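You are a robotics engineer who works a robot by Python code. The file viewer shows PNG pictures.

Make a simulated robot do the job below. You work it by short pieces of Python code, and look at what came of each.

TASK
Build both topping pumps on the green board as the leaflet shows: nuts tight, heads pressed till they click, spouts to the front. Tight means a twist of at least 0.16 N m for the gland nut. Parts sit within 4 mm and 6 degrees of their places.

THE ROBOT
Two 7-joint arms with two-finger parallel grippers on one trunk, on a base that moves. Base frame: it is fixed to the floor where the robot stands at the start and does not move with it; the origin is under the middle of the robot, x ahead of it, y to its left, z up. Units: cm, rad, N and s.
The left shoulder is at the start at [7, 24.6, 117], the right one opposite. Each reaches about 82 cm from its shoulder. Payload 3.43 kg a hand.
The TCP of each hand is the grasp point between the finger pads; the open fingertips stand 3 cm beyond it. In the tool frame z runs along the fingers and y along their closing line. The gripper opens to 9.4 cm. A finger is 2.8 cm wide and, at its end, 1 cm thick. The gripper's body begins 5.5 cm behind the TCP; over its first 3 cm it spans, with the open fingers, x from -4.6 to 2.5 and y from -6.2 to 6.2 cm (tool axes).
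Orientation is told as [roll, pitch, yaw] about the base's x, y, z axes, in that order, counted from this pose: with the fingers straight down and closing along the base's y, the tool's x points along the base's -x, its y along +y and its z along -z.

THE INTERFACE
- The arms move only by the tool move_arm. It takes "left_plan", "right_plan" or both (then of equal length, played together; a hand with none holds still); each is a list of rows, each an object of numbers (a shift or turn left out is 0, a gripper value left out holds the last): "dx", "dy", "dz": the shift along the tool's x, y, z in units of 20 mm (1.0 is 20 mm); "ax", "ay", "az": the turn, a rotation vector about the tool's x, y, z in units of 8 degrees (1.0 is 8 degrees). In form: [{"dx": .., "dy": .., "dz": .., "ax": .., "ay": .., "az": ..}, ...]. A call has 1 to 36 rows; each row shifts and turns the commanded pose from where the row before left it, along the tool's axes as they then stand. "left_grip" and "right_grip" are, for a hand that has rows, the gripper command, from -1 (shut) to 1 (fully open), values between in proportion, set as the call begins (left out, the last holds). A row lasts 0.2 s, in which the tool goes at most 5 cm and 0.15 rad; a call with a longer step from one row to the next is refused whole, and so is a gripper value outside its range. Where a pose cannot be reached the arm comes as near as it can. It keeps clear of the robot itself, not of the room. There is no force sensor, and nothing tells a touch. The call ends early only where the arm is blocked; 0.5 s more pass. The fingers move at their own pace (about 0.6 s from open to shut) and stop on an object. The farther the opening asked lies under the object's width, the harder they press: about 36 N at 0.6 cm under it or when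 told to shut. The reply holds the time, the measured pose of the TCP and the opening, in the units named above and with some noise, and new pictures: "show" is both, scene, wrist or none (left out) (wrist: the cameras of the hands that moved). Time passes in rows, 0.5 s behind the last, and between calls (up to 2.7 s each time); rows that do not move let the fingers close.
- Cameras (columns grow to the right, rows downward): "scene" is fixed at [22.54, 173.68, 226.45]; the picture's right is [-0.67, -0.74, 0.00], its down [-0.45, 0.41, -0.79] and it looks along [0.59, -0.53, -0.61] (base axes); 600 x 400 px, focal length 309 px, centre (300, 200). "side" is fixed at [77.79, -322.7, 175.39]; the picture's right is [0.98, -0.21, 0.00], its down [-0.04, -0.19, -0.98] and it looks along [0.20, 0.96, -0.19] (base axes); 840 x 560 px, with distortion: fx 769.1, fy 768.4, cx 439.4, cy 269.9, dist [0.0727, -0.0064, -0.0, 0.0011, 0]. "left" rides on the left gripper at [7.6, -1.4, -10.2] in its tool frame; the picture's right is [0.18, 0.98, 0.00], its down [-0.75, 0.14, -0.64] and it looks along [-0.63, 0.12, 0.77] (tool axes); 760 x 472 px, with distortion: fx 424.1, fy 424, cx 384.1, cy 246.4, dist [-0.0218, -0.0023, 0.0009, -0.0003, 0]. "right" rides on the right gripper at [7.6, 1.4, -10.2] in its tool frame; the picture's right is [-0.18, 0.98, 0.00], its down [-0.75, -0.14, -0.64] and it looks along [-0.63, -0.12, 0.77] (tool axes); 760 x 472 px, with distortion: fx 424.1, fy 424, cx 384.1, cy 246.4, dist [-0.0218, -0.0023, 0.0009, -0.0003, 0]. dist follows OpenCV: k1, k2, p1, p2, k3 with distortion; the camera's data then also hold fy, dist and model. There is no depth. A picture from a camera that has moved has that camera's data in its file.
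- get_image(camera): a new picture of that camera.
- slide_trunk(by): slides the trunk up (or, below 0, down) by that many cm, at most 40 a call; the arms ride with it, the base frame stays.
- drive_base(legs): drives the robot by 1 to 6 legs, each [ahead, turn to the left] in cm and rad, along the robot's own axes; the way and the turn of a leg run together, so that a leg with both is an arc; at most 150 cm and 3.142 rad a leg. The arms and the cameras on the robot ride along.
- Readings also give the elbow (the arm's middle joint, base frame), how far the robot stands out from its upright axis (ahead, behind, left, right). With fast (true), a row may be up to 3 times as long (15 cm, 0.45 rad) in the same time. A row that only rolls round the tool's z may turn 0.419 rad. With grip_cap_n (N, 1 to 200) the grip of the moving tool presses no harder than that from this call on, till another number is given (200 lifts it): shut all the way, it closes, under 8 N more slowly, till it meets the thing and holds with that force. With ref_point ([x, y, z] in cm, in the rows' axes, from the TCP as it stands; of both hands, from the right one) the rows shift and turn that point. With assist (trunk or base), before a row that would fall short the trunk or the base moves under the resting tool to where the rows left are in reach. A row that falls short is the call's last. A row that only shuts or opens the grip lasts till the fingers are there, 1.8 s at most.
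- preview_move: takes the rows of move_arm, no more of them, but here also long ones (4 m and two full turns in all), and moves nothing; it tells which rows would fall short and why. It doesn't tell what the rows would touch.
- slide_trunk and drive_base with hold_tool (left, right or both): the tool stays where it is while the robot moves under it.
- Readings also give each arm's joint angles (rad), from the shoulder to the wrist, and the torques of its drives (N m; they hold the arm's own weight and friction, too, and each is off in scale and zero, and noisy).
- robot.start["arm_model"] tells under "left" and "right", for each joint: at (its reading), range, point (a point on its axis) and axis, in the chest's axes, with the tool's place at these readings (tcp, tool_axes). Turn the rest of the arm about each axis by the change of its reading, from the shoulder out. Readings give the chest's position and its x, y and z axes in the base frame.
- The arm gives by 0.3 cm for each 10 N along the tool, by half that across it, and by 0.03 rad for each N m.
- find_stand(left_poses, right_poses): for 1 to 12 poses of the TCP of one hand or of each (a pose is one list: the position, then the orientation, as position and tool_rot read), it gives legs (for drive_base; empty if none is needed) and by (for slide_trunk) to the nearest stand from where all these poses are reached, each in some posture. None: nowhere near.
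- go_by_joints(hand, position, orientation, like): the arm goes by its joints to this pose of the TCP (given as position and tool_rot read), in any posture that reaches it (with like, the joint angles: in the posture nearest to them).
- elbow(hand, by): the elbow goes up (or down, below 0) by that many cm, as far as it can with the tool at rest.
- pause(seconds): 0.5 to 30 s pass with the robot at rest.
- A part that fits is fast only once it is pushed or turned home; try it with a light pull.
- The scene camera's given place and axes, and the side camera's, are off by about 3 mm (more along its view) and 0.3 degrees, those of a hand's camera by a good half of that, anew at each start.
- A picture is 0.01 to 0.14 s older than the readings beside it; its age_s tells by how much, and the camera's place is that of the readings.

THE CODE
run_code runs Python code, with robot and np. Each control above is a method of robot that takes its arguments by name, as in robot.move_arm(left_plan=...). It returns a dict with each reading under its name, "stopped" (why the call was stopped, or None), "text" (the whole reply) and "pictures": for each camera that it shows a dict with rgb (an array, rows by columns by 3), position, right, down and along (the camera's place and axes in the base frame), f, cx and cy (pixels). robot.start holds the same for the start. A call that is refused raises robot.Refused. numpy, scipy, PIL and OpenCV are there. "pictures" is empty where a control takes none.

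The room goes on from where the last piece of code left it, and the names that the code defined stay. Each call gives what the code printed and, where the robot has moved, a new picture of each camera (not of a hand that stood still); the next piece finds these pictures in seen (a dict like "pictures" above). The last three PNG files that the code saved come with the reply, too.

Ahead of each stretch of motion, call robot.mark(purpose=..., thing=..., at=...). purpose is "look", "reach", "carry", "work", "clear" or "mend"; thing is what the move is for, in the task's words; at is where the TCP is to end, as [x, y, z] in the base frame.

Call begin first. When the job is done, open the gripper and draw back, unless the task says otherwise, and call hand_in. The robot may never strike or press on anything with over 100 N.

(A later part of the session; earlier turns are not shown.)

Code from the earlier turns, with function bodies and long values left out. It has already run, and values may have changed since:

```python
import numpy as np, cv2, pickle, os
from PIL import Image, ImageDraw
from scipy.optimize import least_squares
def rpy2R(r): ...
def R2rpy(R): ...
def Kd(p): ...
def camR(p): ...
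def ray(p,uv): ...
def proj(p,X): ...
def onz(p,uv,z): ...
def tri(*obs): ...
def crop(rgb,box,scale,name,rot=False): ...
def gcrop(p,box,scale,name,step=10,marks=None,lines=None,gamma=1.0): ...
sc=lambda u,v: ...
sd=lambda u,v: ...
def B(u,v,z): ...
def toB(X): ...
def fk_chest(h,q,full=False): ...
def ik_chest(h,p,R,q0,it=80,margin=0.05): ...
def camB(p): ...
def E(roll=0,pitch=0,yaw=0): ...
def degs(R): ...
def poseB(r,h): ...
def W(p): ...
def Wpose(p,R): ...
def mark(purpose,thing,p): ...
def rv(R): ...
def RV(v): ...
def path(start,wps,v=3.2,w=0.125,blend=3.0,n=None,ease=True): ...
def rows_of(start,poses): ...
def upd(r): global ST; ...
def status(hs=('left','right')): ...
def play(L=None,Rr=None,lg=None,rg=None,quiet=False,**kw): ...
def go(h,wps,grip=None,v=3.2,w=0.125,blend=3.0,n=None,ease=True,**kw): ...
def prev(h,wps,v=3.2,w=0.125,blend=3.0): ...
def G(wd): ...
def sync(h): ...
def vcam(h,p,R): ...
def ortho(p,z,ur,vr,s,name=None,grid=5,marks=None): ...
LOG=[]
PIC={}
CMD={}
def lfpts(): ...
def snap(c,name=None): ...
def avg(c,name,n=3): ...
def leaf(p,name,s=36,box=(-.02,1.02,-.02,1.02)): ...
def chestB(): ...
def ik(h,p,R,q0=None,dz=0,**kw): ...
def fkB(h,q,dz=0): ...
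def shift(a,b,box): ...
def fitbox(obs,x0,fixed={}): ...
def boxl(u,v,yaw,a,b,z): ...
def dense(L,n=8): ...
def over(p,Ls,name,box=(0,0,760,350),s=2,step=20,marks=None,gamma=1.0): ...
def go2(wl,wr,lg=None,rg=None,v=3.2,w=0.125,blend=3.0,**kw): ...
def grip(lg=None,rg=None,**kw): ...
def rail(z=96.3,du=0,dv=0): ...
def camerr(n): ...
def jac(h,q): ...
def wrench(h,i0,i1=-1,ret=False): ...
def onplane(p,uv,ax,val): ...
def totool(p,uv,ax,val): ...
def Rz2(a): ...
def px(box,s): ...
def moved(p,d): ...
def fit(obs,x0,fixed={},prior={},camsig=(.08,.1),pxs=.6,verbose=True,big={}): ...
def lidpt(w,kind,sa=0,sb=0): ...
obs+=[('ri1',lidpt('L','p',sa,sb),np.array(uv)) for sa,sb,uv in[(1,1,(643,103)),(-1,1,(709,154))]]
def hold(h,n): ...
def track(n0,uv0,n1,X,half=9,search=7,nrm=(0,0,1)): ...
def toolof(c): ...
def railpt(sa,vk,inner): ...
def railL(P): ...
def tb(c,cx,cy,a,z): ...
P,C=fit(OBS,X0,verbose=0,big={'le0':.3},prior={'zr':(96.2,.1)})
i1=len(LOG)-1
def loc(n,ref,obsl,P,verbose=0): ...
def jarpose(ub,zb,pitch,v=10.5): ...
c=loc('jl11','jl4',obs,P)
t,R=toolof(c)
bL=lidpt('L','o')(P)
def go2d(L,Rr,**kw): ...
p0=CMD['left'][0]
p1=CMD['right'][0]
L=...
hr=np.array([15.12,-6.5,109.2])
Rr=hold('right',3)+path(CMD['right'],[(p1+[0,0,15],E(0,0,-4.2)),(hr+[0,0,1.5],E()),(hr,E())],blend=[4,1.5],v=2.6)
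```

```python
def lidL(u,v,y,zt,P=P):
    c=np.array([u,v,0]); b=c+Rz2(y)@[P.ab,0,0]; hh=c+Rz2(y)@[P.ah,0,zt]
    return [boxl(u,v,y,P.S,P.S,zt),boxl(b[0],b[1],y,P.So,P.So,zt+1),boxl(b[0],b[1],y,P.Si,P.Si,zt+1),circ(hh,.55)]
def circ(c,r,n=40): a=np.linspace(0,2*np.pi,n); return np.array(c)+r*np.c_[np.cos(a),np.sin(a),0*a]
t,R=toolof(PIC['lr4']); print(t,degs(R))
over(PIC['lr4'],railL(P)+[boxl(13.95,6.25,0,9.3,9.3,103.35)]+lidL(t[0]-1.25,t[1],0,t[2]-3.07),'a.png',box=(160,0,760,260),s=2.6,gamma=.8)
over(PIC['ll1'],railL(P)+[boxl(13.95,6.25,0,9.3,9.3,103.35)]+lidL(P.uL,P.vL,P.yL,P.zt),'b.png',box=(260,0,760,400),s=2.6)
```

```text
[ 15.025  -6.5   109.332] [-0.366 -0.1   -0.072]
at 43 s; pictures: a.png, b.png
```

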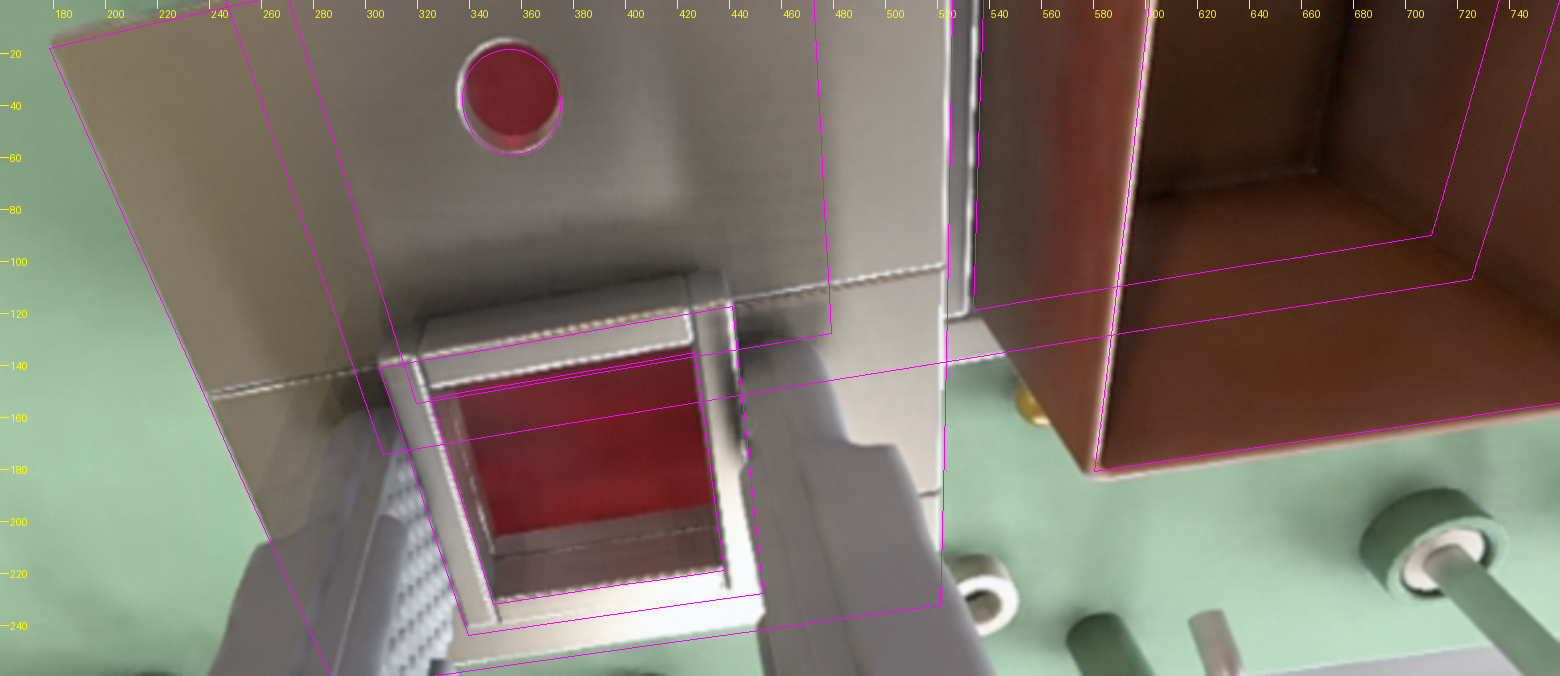

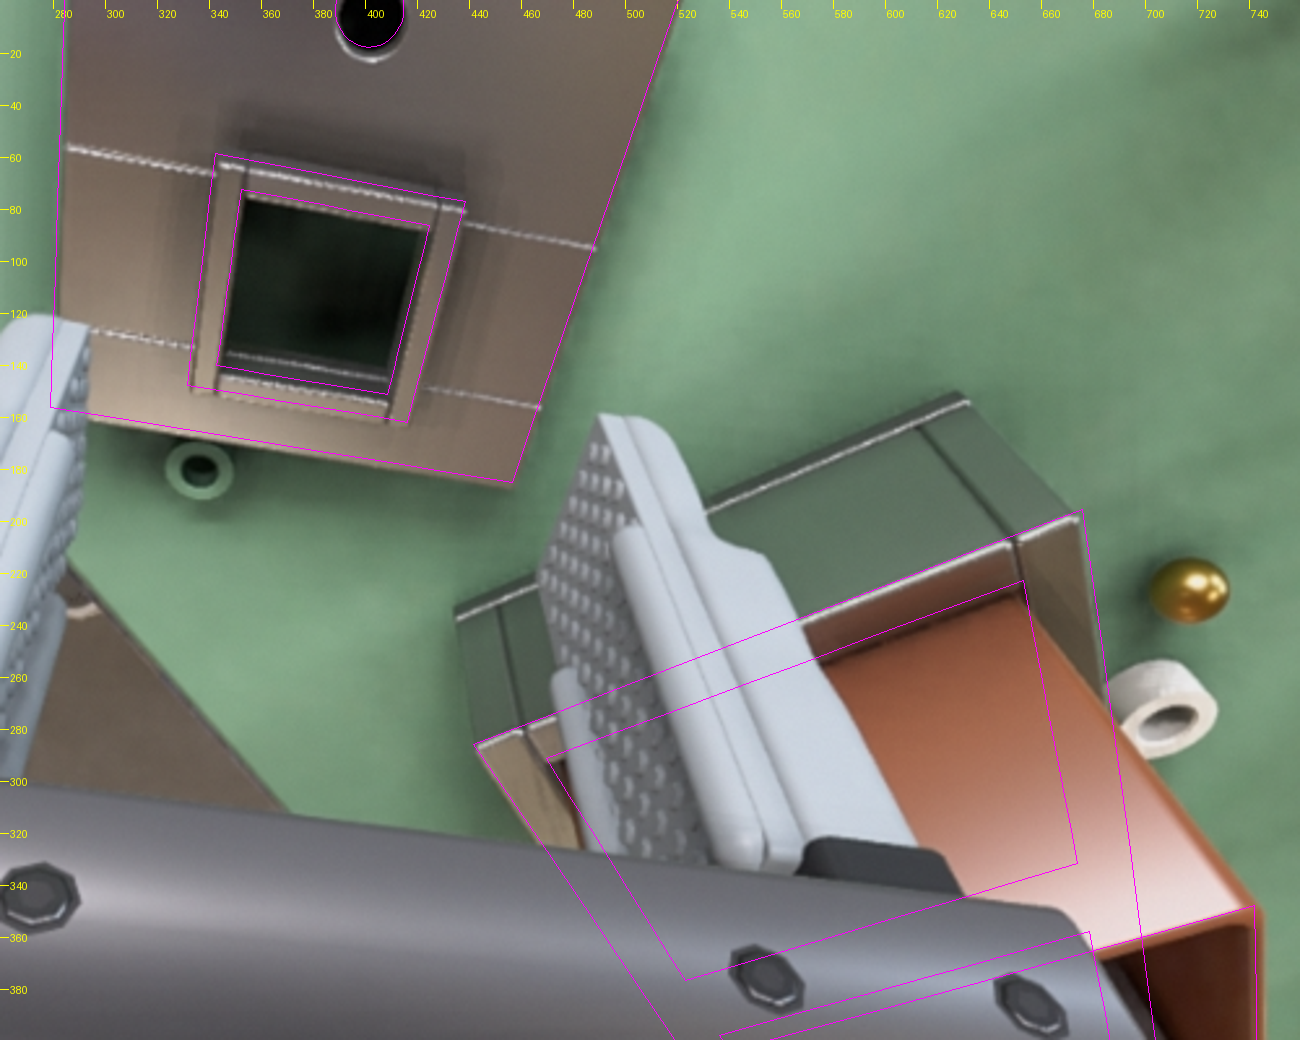

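```python
a=px((260,0),2.6)
X=onz(PIC['ll1'],np.array([a(218,162),a(467,210),a(408,427),a(191,392)]),P.zb); t,R=toolof(PIC['ll1']); print(X,X.mean(0),t,CMD['left'][0])
d=X.mean(0)-t; d[2]=0
tl=CMD['left'][0]+d; tl[2]=95.7
tr=np.array([15.38,-6.5,107.25])
i0=len(LOG)-1
mark("carry","lid of the strawberry jar",[15.38,-6.5,106.8])
L=path(CMD['left'],[(tl,CMD['left'][1])],n=7)
Rr=path(CMD['right'],[(tr+[0,0,1.3],E()),(tr,E())],n=7,blend=.3)
play(L,Rr); wrench('right',i0);wrench('left',i0)
```

```text
[[ 9.209 24.335 93.567]
 [12.459 21.574 93.567]
 [ 9.698 18.363 93.567]
 [ 6.465 21.071 93.567]] [ 9.458 21.336 93.567] [  9.63   21.596 102.423] [  9.49   21.471 102.5  ]
left p [ 9.41 21.26 95.77] rpy [  -0.1    0.1 -130.3] w 6.53 err [0.09 0.04 0.07] [0.1 0.  0.1] 
   q [2.435, 0.599, 0.506, 2.056, -0.773, -1.068, -1.103] tq [13.76, -3.1, 5.59, -3.87, -0.22, 0.04, -0.09]
right p [ 15.49  -6.5  107.27] rpy [-0.3 -0.1 -0.2] w 4.23 err [0.11 0.   0.02] [-0.3 -0.1 -0.2] 
   q [2.562, 0.098, 0.571, 1.642, -0.079, -1.271, 1.035] tq [10.87, 2.71, 3.01, -8.31, 0.0, 0.02, -0.02]
right dtq [-0.17 -0.09 -0.01 -0.28 -0.03  0.03 -0.03] F [-1.1 -0.4  0.2] M [ 0.05 -0.14 -0.03]
left dtq [ 0.71 -0.6  -0.72  0.99  0.   -0.06  0.  ] F [ 3.1 -1.6  0.1] M [ 0.2   0.53 -0.01]
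at 44 s; pictures: scene, right, left, side
```

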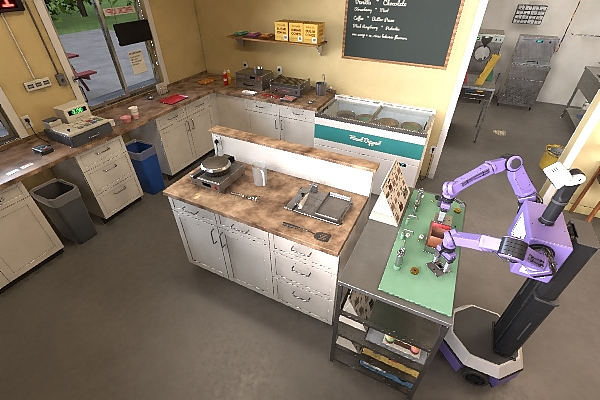

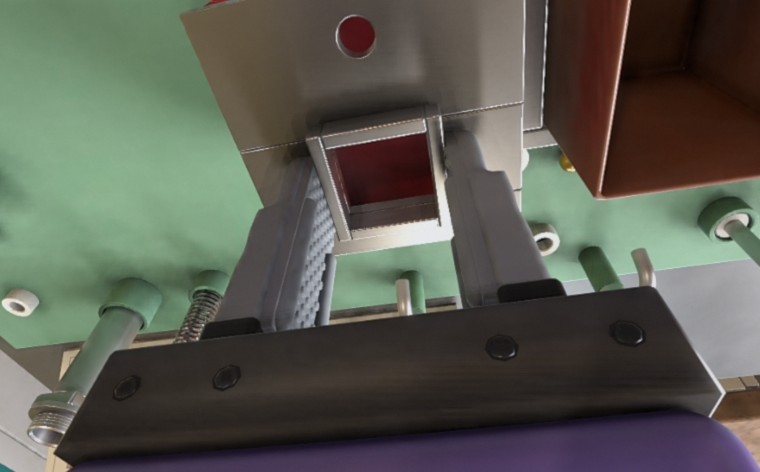

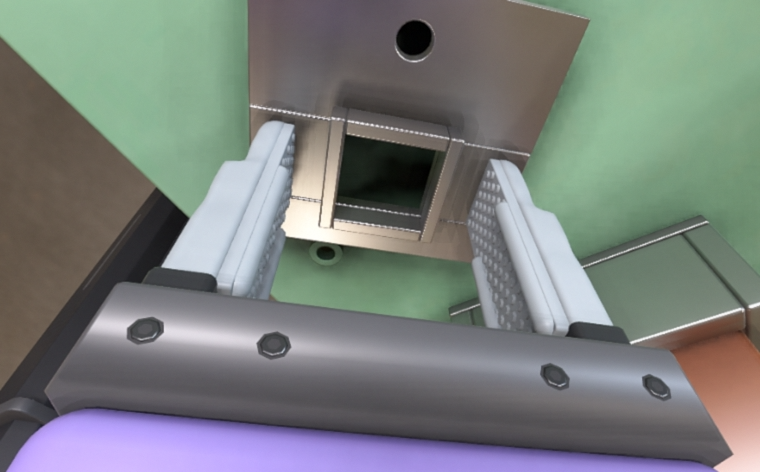

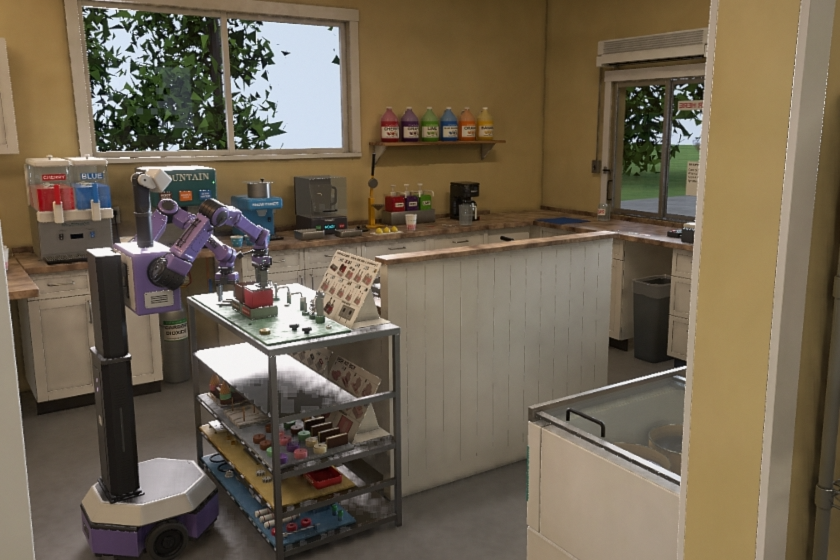

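```python
snap('left','ll2');snap('right','lr5')
i0=len(LOG)-1
Rr=path(CMD['right'],[(np.array([15.35,-6.5,106.65]),E())],n=4)
play(hold('left',4),Rr,lg=-1); wrench('right',i0)
snap('left','ll3');snap('right','lr6')
print(shift(PIC['lr5'],PIC['lr6'],(300,5,450,140)))
```

```text
left p [ 9.4  21.25 95.76] rpy [  -0.1    0.1 -130.3] w 4.21 err [0.09 0.04 0.06] [0.1 0.  0.1] 
   q [2.433, 0.597, 0.506, 2.054, -0.773, -1.068, -1.103] tq [14.02, -3.34, 6.04, -3.83, -0.07, -0.04, 0.0]
right p [ 15.31  -6.48 106.95] rpy [-0.3 -0.1 -0.2] w 4.23 err [-0.04  0.02  0.3 ] [-0.3 -0.1 -0.2] 
   q [2.559, 0.094, 0.569, 1.649, -0.084, -1.255, 1.033] tq [9.8, 2.12, 3.07, -6.97, 0.25, 0.03, 0.05]
right dtq [-1.07 -0.59  0.06  1.34  0.25  0.01  0.07] F [ 2.  -0.4  2.6] M [-0.03  0.13  0.07]
[-0.019 -0.006]
at 45 s; pictures: scene, right, left, side
```

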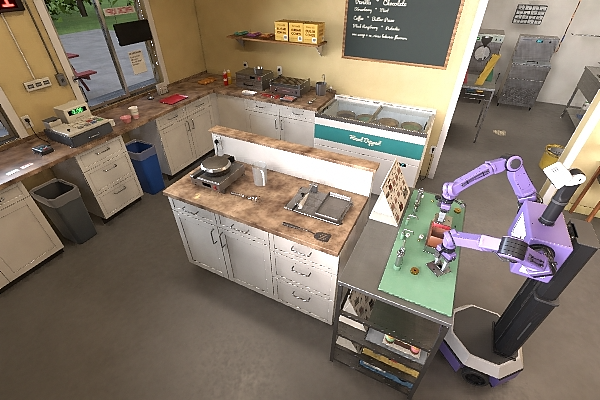

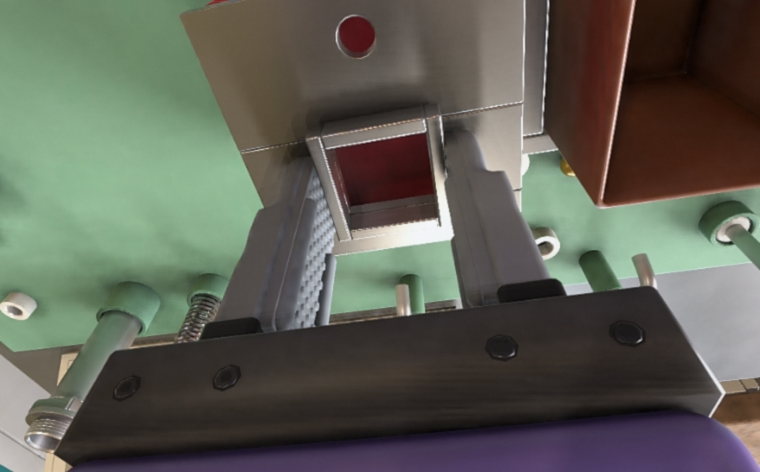

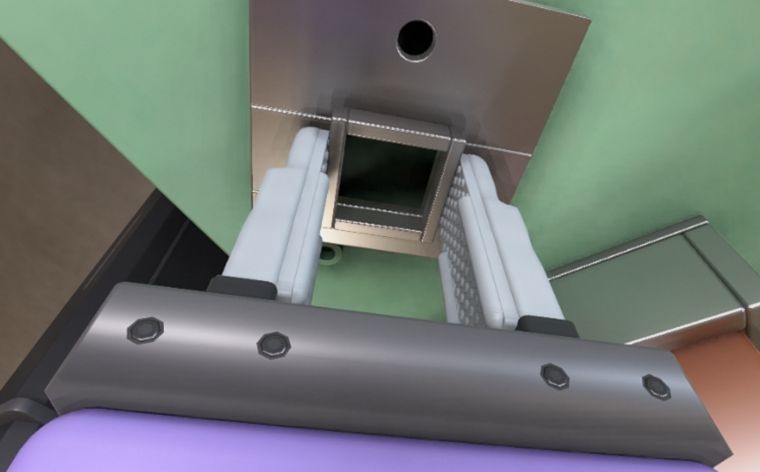

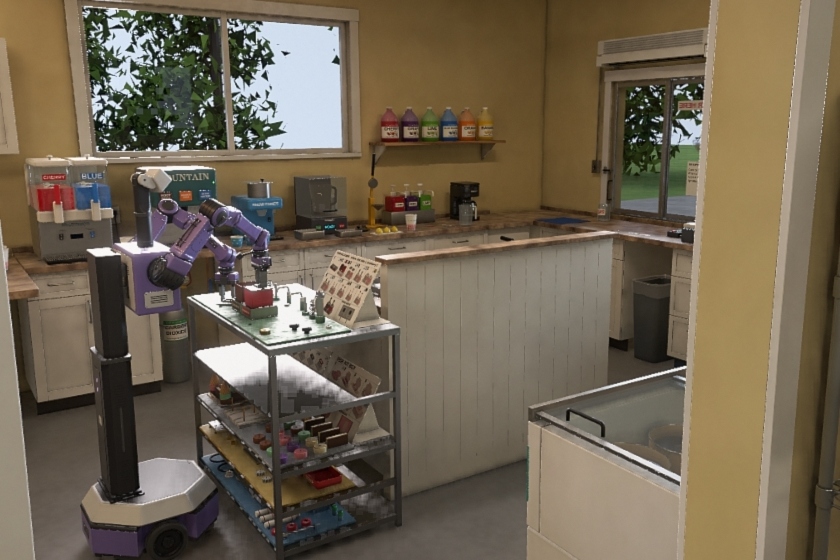

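```python
def tile(ims,name,cols=None):
    ims=[np.array(i) for i in ims]; cols=cols or len(ims); rows=[]
    h=max(i.shape[0] for i in ims);w=max(i.shape[1] for i in ims)
    ims=[np.pad(i,((0,h-i.shape[0]),(0,w-i.shape[1]),(0,0))) for i in ims]
    while len(ims)%cols: ims.append(ims[0]*0)
    Image.fromarray(np.vstack([np.hstack(ims[i:i+cols]) for i in range(0,len(ims),cols)])).save(name)
tile([gcrop(PIC['lr4'],(35,350,125,440),8,None),gcrop(PIC['lr5'],(15,370,105,460),8,None),gcrop(PIC['lf1'],(210,15,300,105),8,None),gcrop(PIC['le1'],(255,145,345,235),8,None)],'a.png',2)
```

```text
at 45 s; pictures: a.png
```

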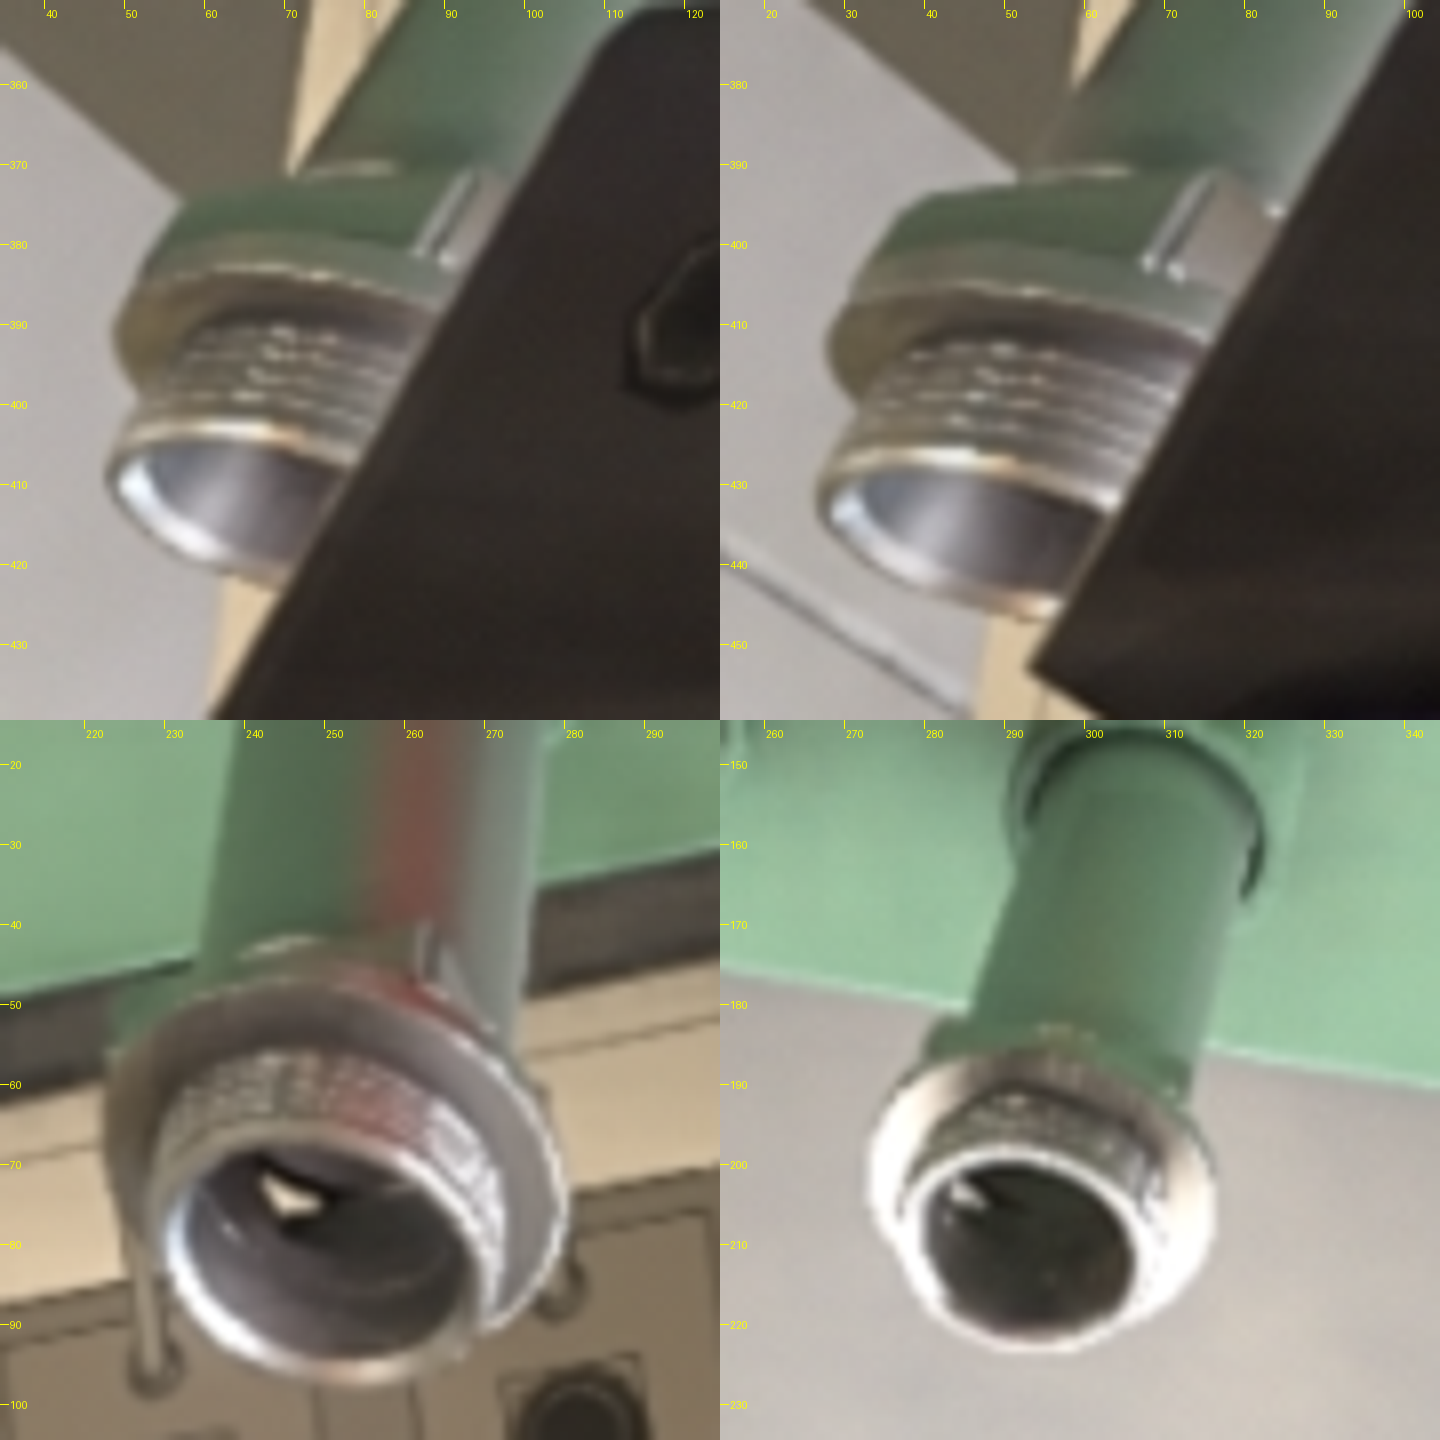

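```python
lib8=r'''
def resid(c,P,kind,fn,uv):
    if kind=='pt': return proj(c,np.array(fn(P),float))-uv
    uv=np.atleast_2d(uv); v=ray(c,uv); o=c['position']
    if kind=='circ':   # fn -> centre, radius[, axis]
        g=fn(P); ce=np.array(g[0],float); r=g[1]; ax=np.array(g[2],float) if len(g)>2 else np.array([0,0,1.])
        e1=np.cross(ax,[0.01,1,0.02]);e1/=np.linalg.norm(e1);e2=np.cross(ax,e1)
        a=np.linspace(0,2*np.pi,181); Q=proj(c,ce+r*(np.outer(np.cos(a),e1)+np.outer(np.sin(a),e2)))
        A=Q[:-1];D=Q[1:]-A; out=[]
        for q in uv:
            t=np.clip(((q-A)*D).sum(1)/(D*D).sum(1),0,1); d=q-A-t[:,None]*D; n=np.linalg.norm(d,axis=1); i=n.argmin()
            out.append((D[i,0]*d[i,1]-D[i,1]*d[i,0])/np.linalg.norm(D[i]))
        return np.array(out)
    if kind=='cyl':    # fn -> point, radius[, axis]
        g=fn(P); ce=np.array(g[0],float); r=g[1]; ax=np.array(g[2],float) if len(g)>2 else np.array([0,0,1.])
        n=np.cross(v,ax); s=np.linalg.norm(n,axis=1); n/=s[:,None]; d=n@(ce-o)
        rng_=(np.cross(ce-o,ax)*n).sum(1)/s
        return (np.abs(d)-r)/np.abs(rng_)*c['f']
    if kind=='sph':
        ce,r=fn(P); w=np.array(ce,float)-o
        return (np.linalg.norm(np.cross(v,w),axis=1)-r)/np.linalg.norm(w)*c['f']
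def fit2(obs,x0,fixed={},prior={},camsig=(.08,.1),pxs=.6,verbose=1,big={}):
    names=list(x0); cams=sorted(set(o[0] for o in obs)) if camsig else []
    def un(x):
        d=dict(zip(names,x));d.update(fixed); C={o[0]:PIC[o[0]] for o in obs}
        C.update({c:moved(PIC[c],x[len(names)+6*i:len(names)+6*i+6]) for i,c in enumerate(cams)}); return type('P',(),d),C
    sg=np.array([s for c in cams for s in [big.get(c,camsig[0])]*3+[camsig[1]]*3])
    def parts(x):
        P,C=un(x); return P,[resid(C[c],P,k,fn,np.array(uv,float)) for c,k,fn,uv in obs]
    def f(x):
        P,rs=parts(x)
        return np.concatenate([r/pxs for r in rs]+[x[len(names):]/sg if cams else []]+[[(getattr(P,k)-m)/s] for k,(m,s) in prior.items()])
    s=least_squares(f,np.r_[[x0[n] for n in names],np.zeros(6*len(cams))],loss='soft_l1',f_scale=2,x_scale='jac',diff_step=None)
    sd_=np.sqrt(np.diag(np.linalg.pinv(s.jac.T@s.jac)))
    if verbose:
        print(' '.join('%s=%.2f(%.2f)'%(n,v,e) for n,v,e in zip(names,s.x,sd_)))
        print('max res px',np.round([np.abs(r).max() for r in parts(s.x)[1]],1))
        if verbose>1:
            for i,c in enumerate(cams): print(c,np.round(s.x[len(names)+6*i:len(names)+6*i+6],2))
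    return un(s.x)
def pp(f,L): return np.array([f(*q) for q in L])
'''
open('lib8.py','w').write(lib8); exec(lib8)
def bc(P,w): return (P.uR,P.vR,P.yR) if w=='R' else (P.uL,P.vL,P.yL)
ring=lambda w:lambda P:((*bc(P,w)[:2],P.ztop),P.rn)
flan=lambda w:lambda P:((*bc(P,w)[:2],P.zf),P.rf)
tube=lambda w:lambda P:((*bc(P,w)[:2],100),P.rt)
sq=lambda w,sa,sb:lambda P:np.array([*bc(P,w)[:2],P.zs])+Rz2(bc(P,w)[2])@[sa*P.sq/2,sb*P.sq/2,0]
a=px((35,350),8);b=px((15,370),8);c=px((210,15),8);d=px((310,150),6);e=px((255,145),8)
ob=[('lr4','pt',sq('R',-1,1),a(470,170)),('lr4','pt',sq('R',-1,-1),a(183,202)),('lr4','circ',ring('R'),pp(a,[(105,480),(180,428),(240,422),(150,530),(220,568),(280,585)])),('lr4','circ',flan('R'),pp(a,[(112,335),(150,283),(240,265),(330,275),(420,305),(135,385)])),
('lr5','pt',sq('R',-1,1),b(493,172)),('lr5','pt',sq('R',-1,-1),b(190,200)),('lr5','circ',ring('R'),pp(b,[(95,495),(170,452),(240,448),(330,470),(130,545),(220,595),(330,620)])),('lr5','circ',flan('R'),pp(b,[(105,350),(150,295),(240,283),(350,295),(470,335),(130,395)])),
('lf1','pt',sq('R',-1,1),c(428,200)),('lf1','pt',sq('R',-1,-1),c(108,278)),('lf1','circ',ring('R'),pp(c,[(163,500),(200,425),(290,400),(400,430),(470,500),(490,580),(450,640),(350,665),(250,640),(180,570)])),('lf1','circ',flan('R'),pp(c,[(105,410),(150,310),(290,260),(420,285),(530,380),(570,490),(530,585)])),('lf1','cyl',tube('R'),pp(c,[(236,0),(203,240),(545,0),(520,300)])),
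('jr','pt',sq('R',-1,1),d(398,628)),('jr','pt',sq('R',-1,-1),d(126,718)),('jr','circ',flan('R'),pp(d,[(118,850),(170,750),(320,703),(450,730),(535,850),(490,950)])),('jr','circ',ring('R'),pp(d,[(172,940),(220,860),(320,830),(430,860),(478,940),(240,1025)])),('jr','cyl',tube('R'),pp(d,[(232,320),(193,670),(470,320),(472,620)])),
('jr','circ',lambda P:((P.uR,P.vR,P.zc),P.rc),pp(d,[(192,330),(240,235),(330,200),(508,340),(490,400)])),('jr','circ',lambda P:((P.uR,P.vR,P.z0),P.rc),pp(d,[(350,85),(260,115)])),
('le1','pt',sq('L',-1,-1),e(215,293)),('le1','pt',sq('L',-1,1),e(475,345)),('le1','circ',ring('L'),pp(e,[(185,500),(230,440),(300,425),(400,460),(435,530),(400,605),(320,632),(230,600)])),('le1','circ',flan('L'),pp(e,[(148,460),(200,365),(310,332),(430,370),(496,480),(460,565)])),('le1','cyl',tube('L'),pp(e,[(297,150),(250,290),(530,150),(490,300)]))]
BA,C=fit2(ob,dict(uR=30.7,vR=-31.3,yR=0,uL=30.7,vL=31.6,yL=0,ztop=105,rn=1.5,zf=104,rf=2.1,rt=1.5,zs=102.5,sq=3.1,zc=94.3,rc=2,z0=91.3),verbose=2,big={'le1':.2})
```

```text
uR=30.93(0.12) vR=-32.04(0.10) yR=0.56(0.55) uL=30.88(0.26) vL=31.85(0.21) yL=-0.84(1.46) ztop=104.52(0.11) rn=1.50(0.01) zf=103.39(0.12) rf=2.09(0.02) rt=1.51(0.02) zs=102.17(0.12) sq=3.05(0.03) zc=94.19(0.19) rc=2.03(0.03) z0=91.31(0.22)
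max res px [0.1 0.2 0.5 0.6 0.6 0.7 0.7 0.6 0.7 1.5 0.9 0.7 0.5 0.9 0.6 0.8 0.7 0.4 0.4 0.1 0.9 0.6 0.8 0.7 0.4]
jr [-0.01  0.   -0.02  0.06 -0.02  0.01]
le1 [-0.    0.    0.02  0.03 -0.    0.  ]
lf1 [-0.02  0.    0.03  0.03 -0.   -0.02]
lr4 [ 0.03  0.05 -0.06  0.04  0.03  0.04]
lr5 [-0.01 -0.06  0.05 -0.05  0.01 -0.01]
at 45 s; pictures: none, as the robot has not moved
```

```python
for n,uv in(('ll3',[(416.3,40),(590,20),(251.5,105),(533,154)]),('lr6',[(355.5,36.5),(179,15),(523.5,101.5),(240,152)])):
    print(n,totool(PIC[n],np.array(uv),2,3.1))
p0=CMD['left'][0]; p1=CMD['right'][0]
hl=np.array([15.3,6.22,109.0])
L=path(CMD['left'],[(p0+[0,0,13],E(0,0,-110)),(np.array([13.5,14,111]),E(0,0,-40)),(hl+[0,0,1.5],E()),(hl,E())],blend=[4,4,1.5],w=.14,v=2.6)
gr=np.array([30.93,-32.04,111.5])
Rr=hold('right',2)+path(CMD['right'],[(p1+[0,0,5],E()),(gr+[-2,3,1],E()),(gr,E())],blend=3,v=2.6)
print(len(L),len(Rr))
print(robot.preview_move(left_plan=rows_of(CMD['left'],L))['text'],robot.preview_move(right_plan=rows_of(CMD['right'],Rr))['text'])
mark("carry","lid of the chocolate jar",hl)
play(L,Rr,rg=G(5.6))
snap('left','ll4');snap('right','br1')
t,R=toolof(PIC['ll4']); print(t,degs(R))
over(PIC['ll4'],railL(P)+lidL(t[0]-1.25,t[1],0,t[2]-3.07)+lidL(14.0,-6.5,0,103.85),'a.png',box=(0,0,600,260),s=2.6,gamma=.8)
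def barL(u,v,dz=0,y=0): return [circ((u,v,BA.ztop+dz),BA.rn),circ((u,v,BA.zf+dz),BA.rf),boxl(u,v,y,3.05,3.05,BA.zs+dz)]
over(PIC['br1'],barL(30.93,-32.04)+[circ((30.93,-32.04,94.2),2.03)],'b.png',box=(290,0,460,180),s=5)
```

```text
ll3 [[ 4.566  0.12   3.1  ]
 [ 6.036  4.863  3.1  ]
 [ 1.703 -4.629  3.1  ]
 [ 1.736  4.951  3.1  ]]
lr6 [[ 4.638  0.006  3.1  ]
 [ 6.146 -4.773  3.1  ]
 [ 1.782  4.846  3.1  ]
 [ 1.775 -4.754  3.1  ]]
22 18
every row is in reach every row is in reach
left p [ 15.64   6.25 108.97] rpy [-0.1  0.1 -0.4] w 4.21 err [ 0.34  0.03 -0.03] [-0.1  0.1 -0.4] 
   q [2.665, -0.166, 0.412, 1.557, 0.302, -1.279, 0.803] tq [15.21, 5.68, 1.25, -8.23, -0.09, 0.09, -0.08]
right p [ 30.97 -32.08 111.33] rpy [ 0.   0.1 -0. ] w 5.62 err [ 0.04 -0.04 -0.17] [ 0.   0.1 -0. ] 
   q [2.168, 0.34, 0.438, 0.756, 0.017, -1.808, 0.611] tq [14.57, -0.65, 2.68, -7.53, 0.06, -0.08, 0.03]
[ 15.59    6.17  108.937] [-0.086  0.005 -0.271]
at 50 s; pictures: scene, right, left, side, a.png, b.png
```

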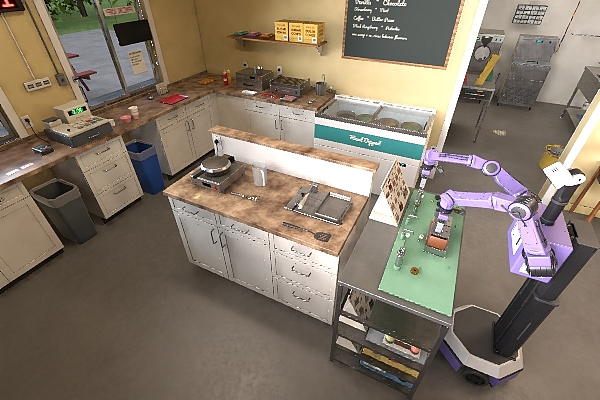

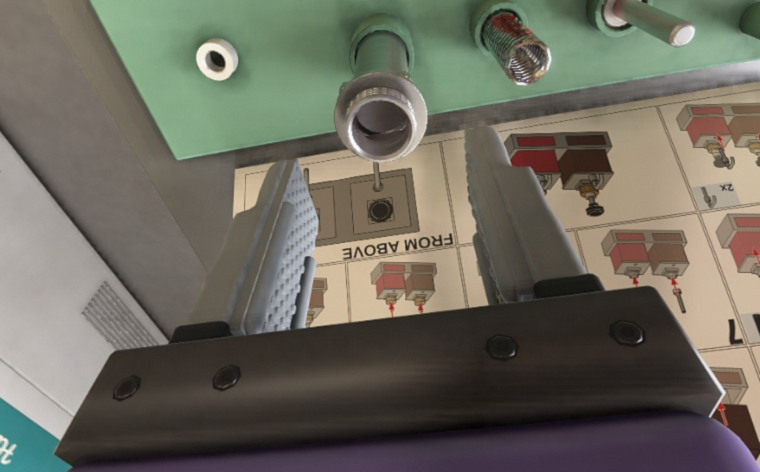

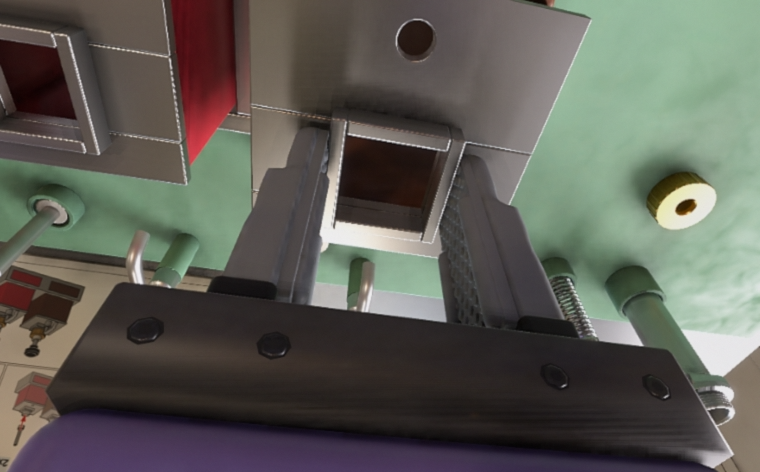

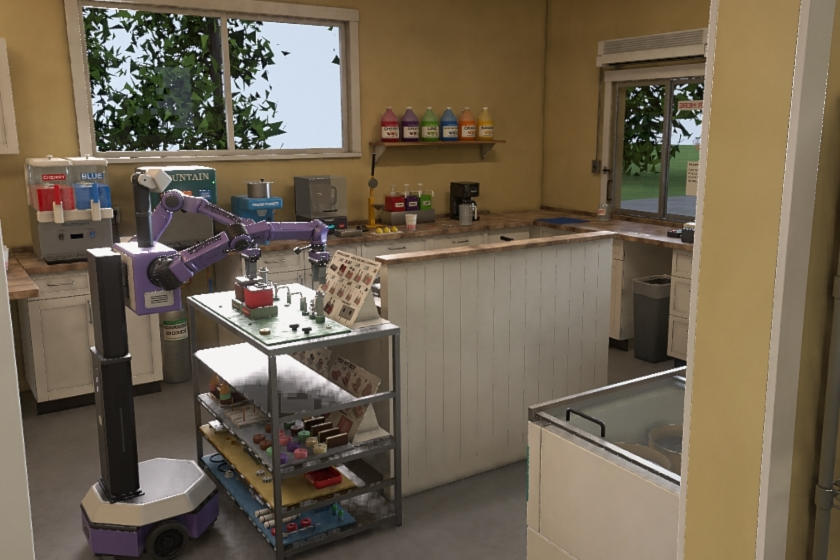

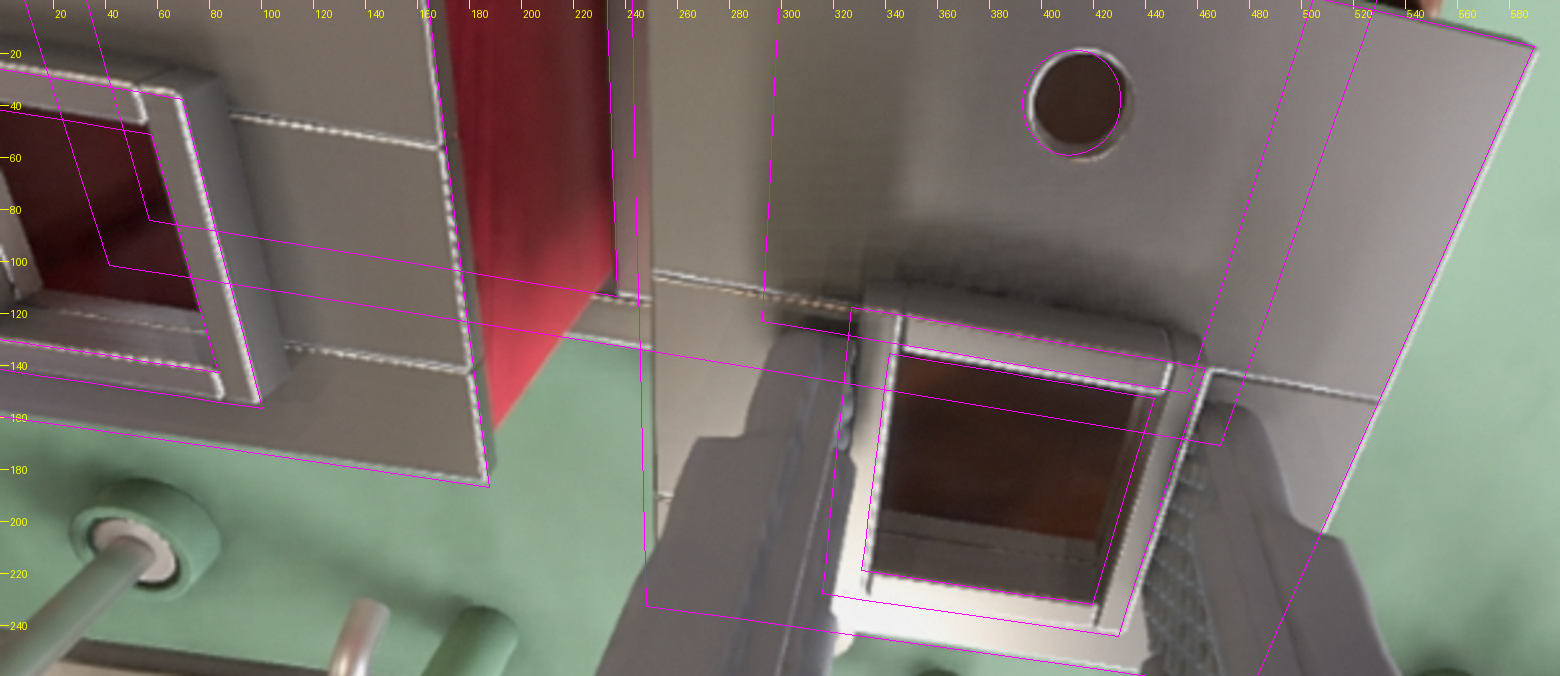

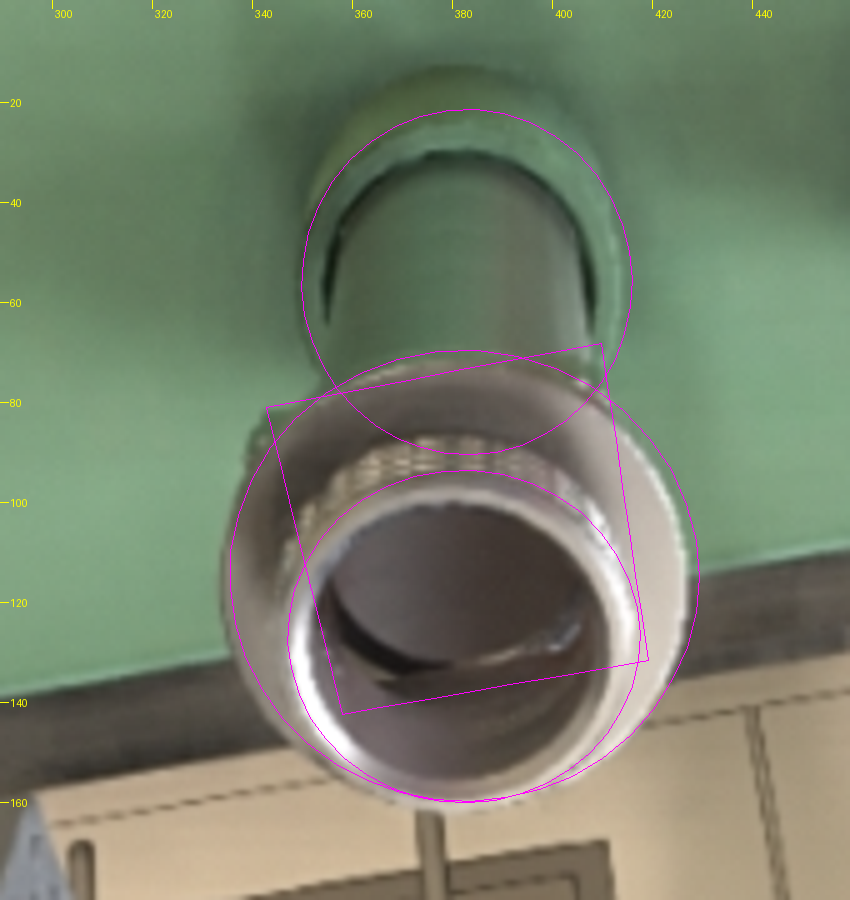

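```python
def meas(h,n=None):
    a=poseB(ST,h)[0]; b=fkB(h,ST[h+'_joint angles'])[0]; c=toolof(PIC[n])[0] if n else a
    print(h,'read',a-CMD[h][0],'fk',b-CMD[h][0],'cam',c-CMD[h][0])
meas('left','ll4');meas('right','br1')
a=px((290,0),5)
_P,_=fit2([('br1','circ',lambda P:((P.u,P.v,104.52),1.5),pp(a,[(283,640),(330,530),(450,486),(580,530),(637,640),(580,760),(455,808),(330,755)])),('br1','circ',lambda P:((P.u,P.v,103.39),2.09),pp(a,[(221,580),(290,420),(450,355),(620,420),(688,580),(650,700),(260,710)]))],dict(u=31,v=-32),camsig=None)
t,R=toolof(PIC['br1']); tr=CMD['right'][0]+[_P.u-t[0],_P.v-t[1],0]; tr[2]=106.55; print(tr)
tl=np.array([15.02,6.18,107.25])
i0=len(LOG)-1
mark("carry","lid of the chocolate jar",[15.02,6.18,106.8])
play(path(CMD['left'],[(tl+[0,0,1.2],E(0,0,.3)),(tl,E(0,0,.3))],n=7,blend=.3),path(CMD['right'],[(tr,E())],n=7)); wrench('left',i0);wrench('right',i0)
```

```text
left read [ 0.343  0.03  -0.03 ] fk [ 0.294  0.16  -0.054] cam [ 0.29  -0.05  -0.063]
right read [ 0.042 -0.043 -0.17 ] fk [ 0.029  0.133 -0.073] cam [ 0.071  0.089 -0.152]
u=30.98(0.01) v=-32.12(0.01)
max res px [1.8 1.1]
[ 30.906 -32.211 106.55 ]
left p [ 15.18   6.22 107.33] rpy [-0.2  0.1  0.1] w 4.21 err [0.16 0.04 0.08] [-0.2  0.1 -0.2] 
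   q [2.655, -0.176, 0.41, 1.593, 0.286, -1.216, 0.792] tq [14.92, 5.08, 1.07, -8.09, 0.0, -0.05, 0.03]
right p [ 30.75 -32.07 106.5 ] rpy [ 0.1  0.1 -0. ] w 5.62 err [-0.15  0.14 -0.05] [ 0.1  0.1 -0. ] 
   q [2.145, 0.361, 0.408, 0.859, -0.051, -1.648, 0.559] tq [14.37, -0.89, 2.98, -7.7, 0.07, -0.07, -0.01]
left dtq [-0.29 -0.6  -0.18  0.14  0.09 -0.14  0.11] F [-0.2  0.2  0.3] M [-0.13 -0.27 -0.11]
right dtq [-0.2  -0.24  0.3  -0.17  0.01  0.01 -0.04] F [-1.  -0.5 -0.1] M [ 0.06 -0.15 -0.04]
at 52 s; pictures: scene, right, left, side
```

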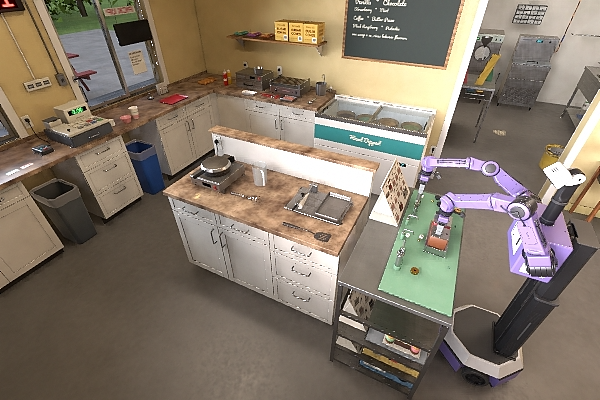

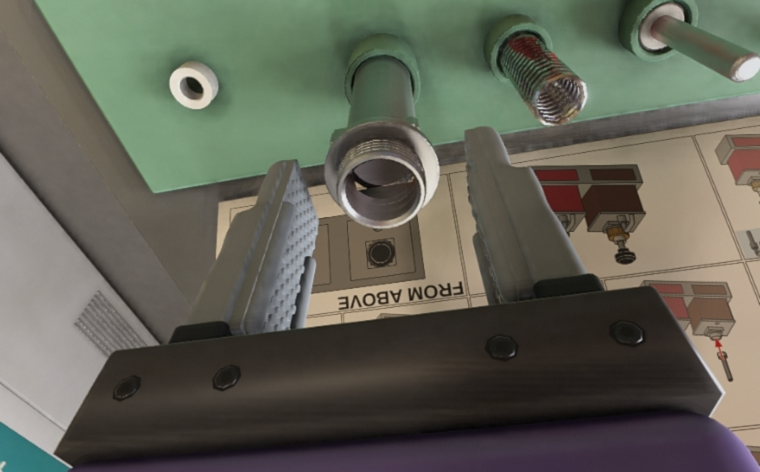

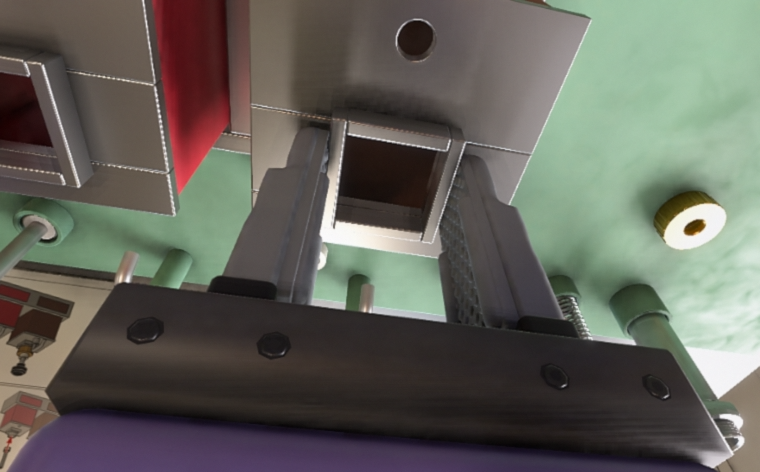

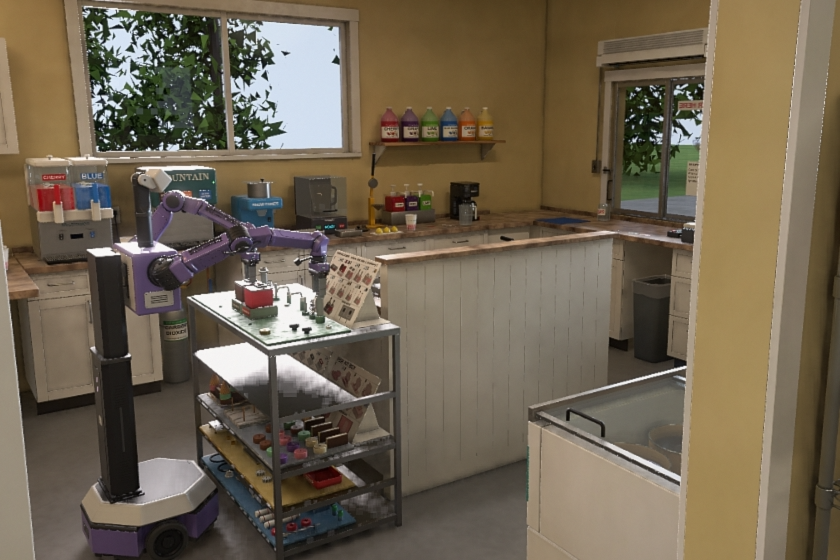

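```python
snap('left','ll5');snap('right','br2')
def toolcam(n):
    """picture with a nominal camera in a frame like the board's, origin at the TCP"""
    p=dict(PIC[n]); p.update(vcam(p['cam'],np.zeros(3),E())); p['tool']=(np.zeros(3),E()); PIC[n+'T']=p; return p
c=toolcam('br2')
over(c,barL(0,0,-106.5),'a.png',box=(250,20,520,240),s=5,step=10)
```

```text
at 52 s; pictures: a.png
```

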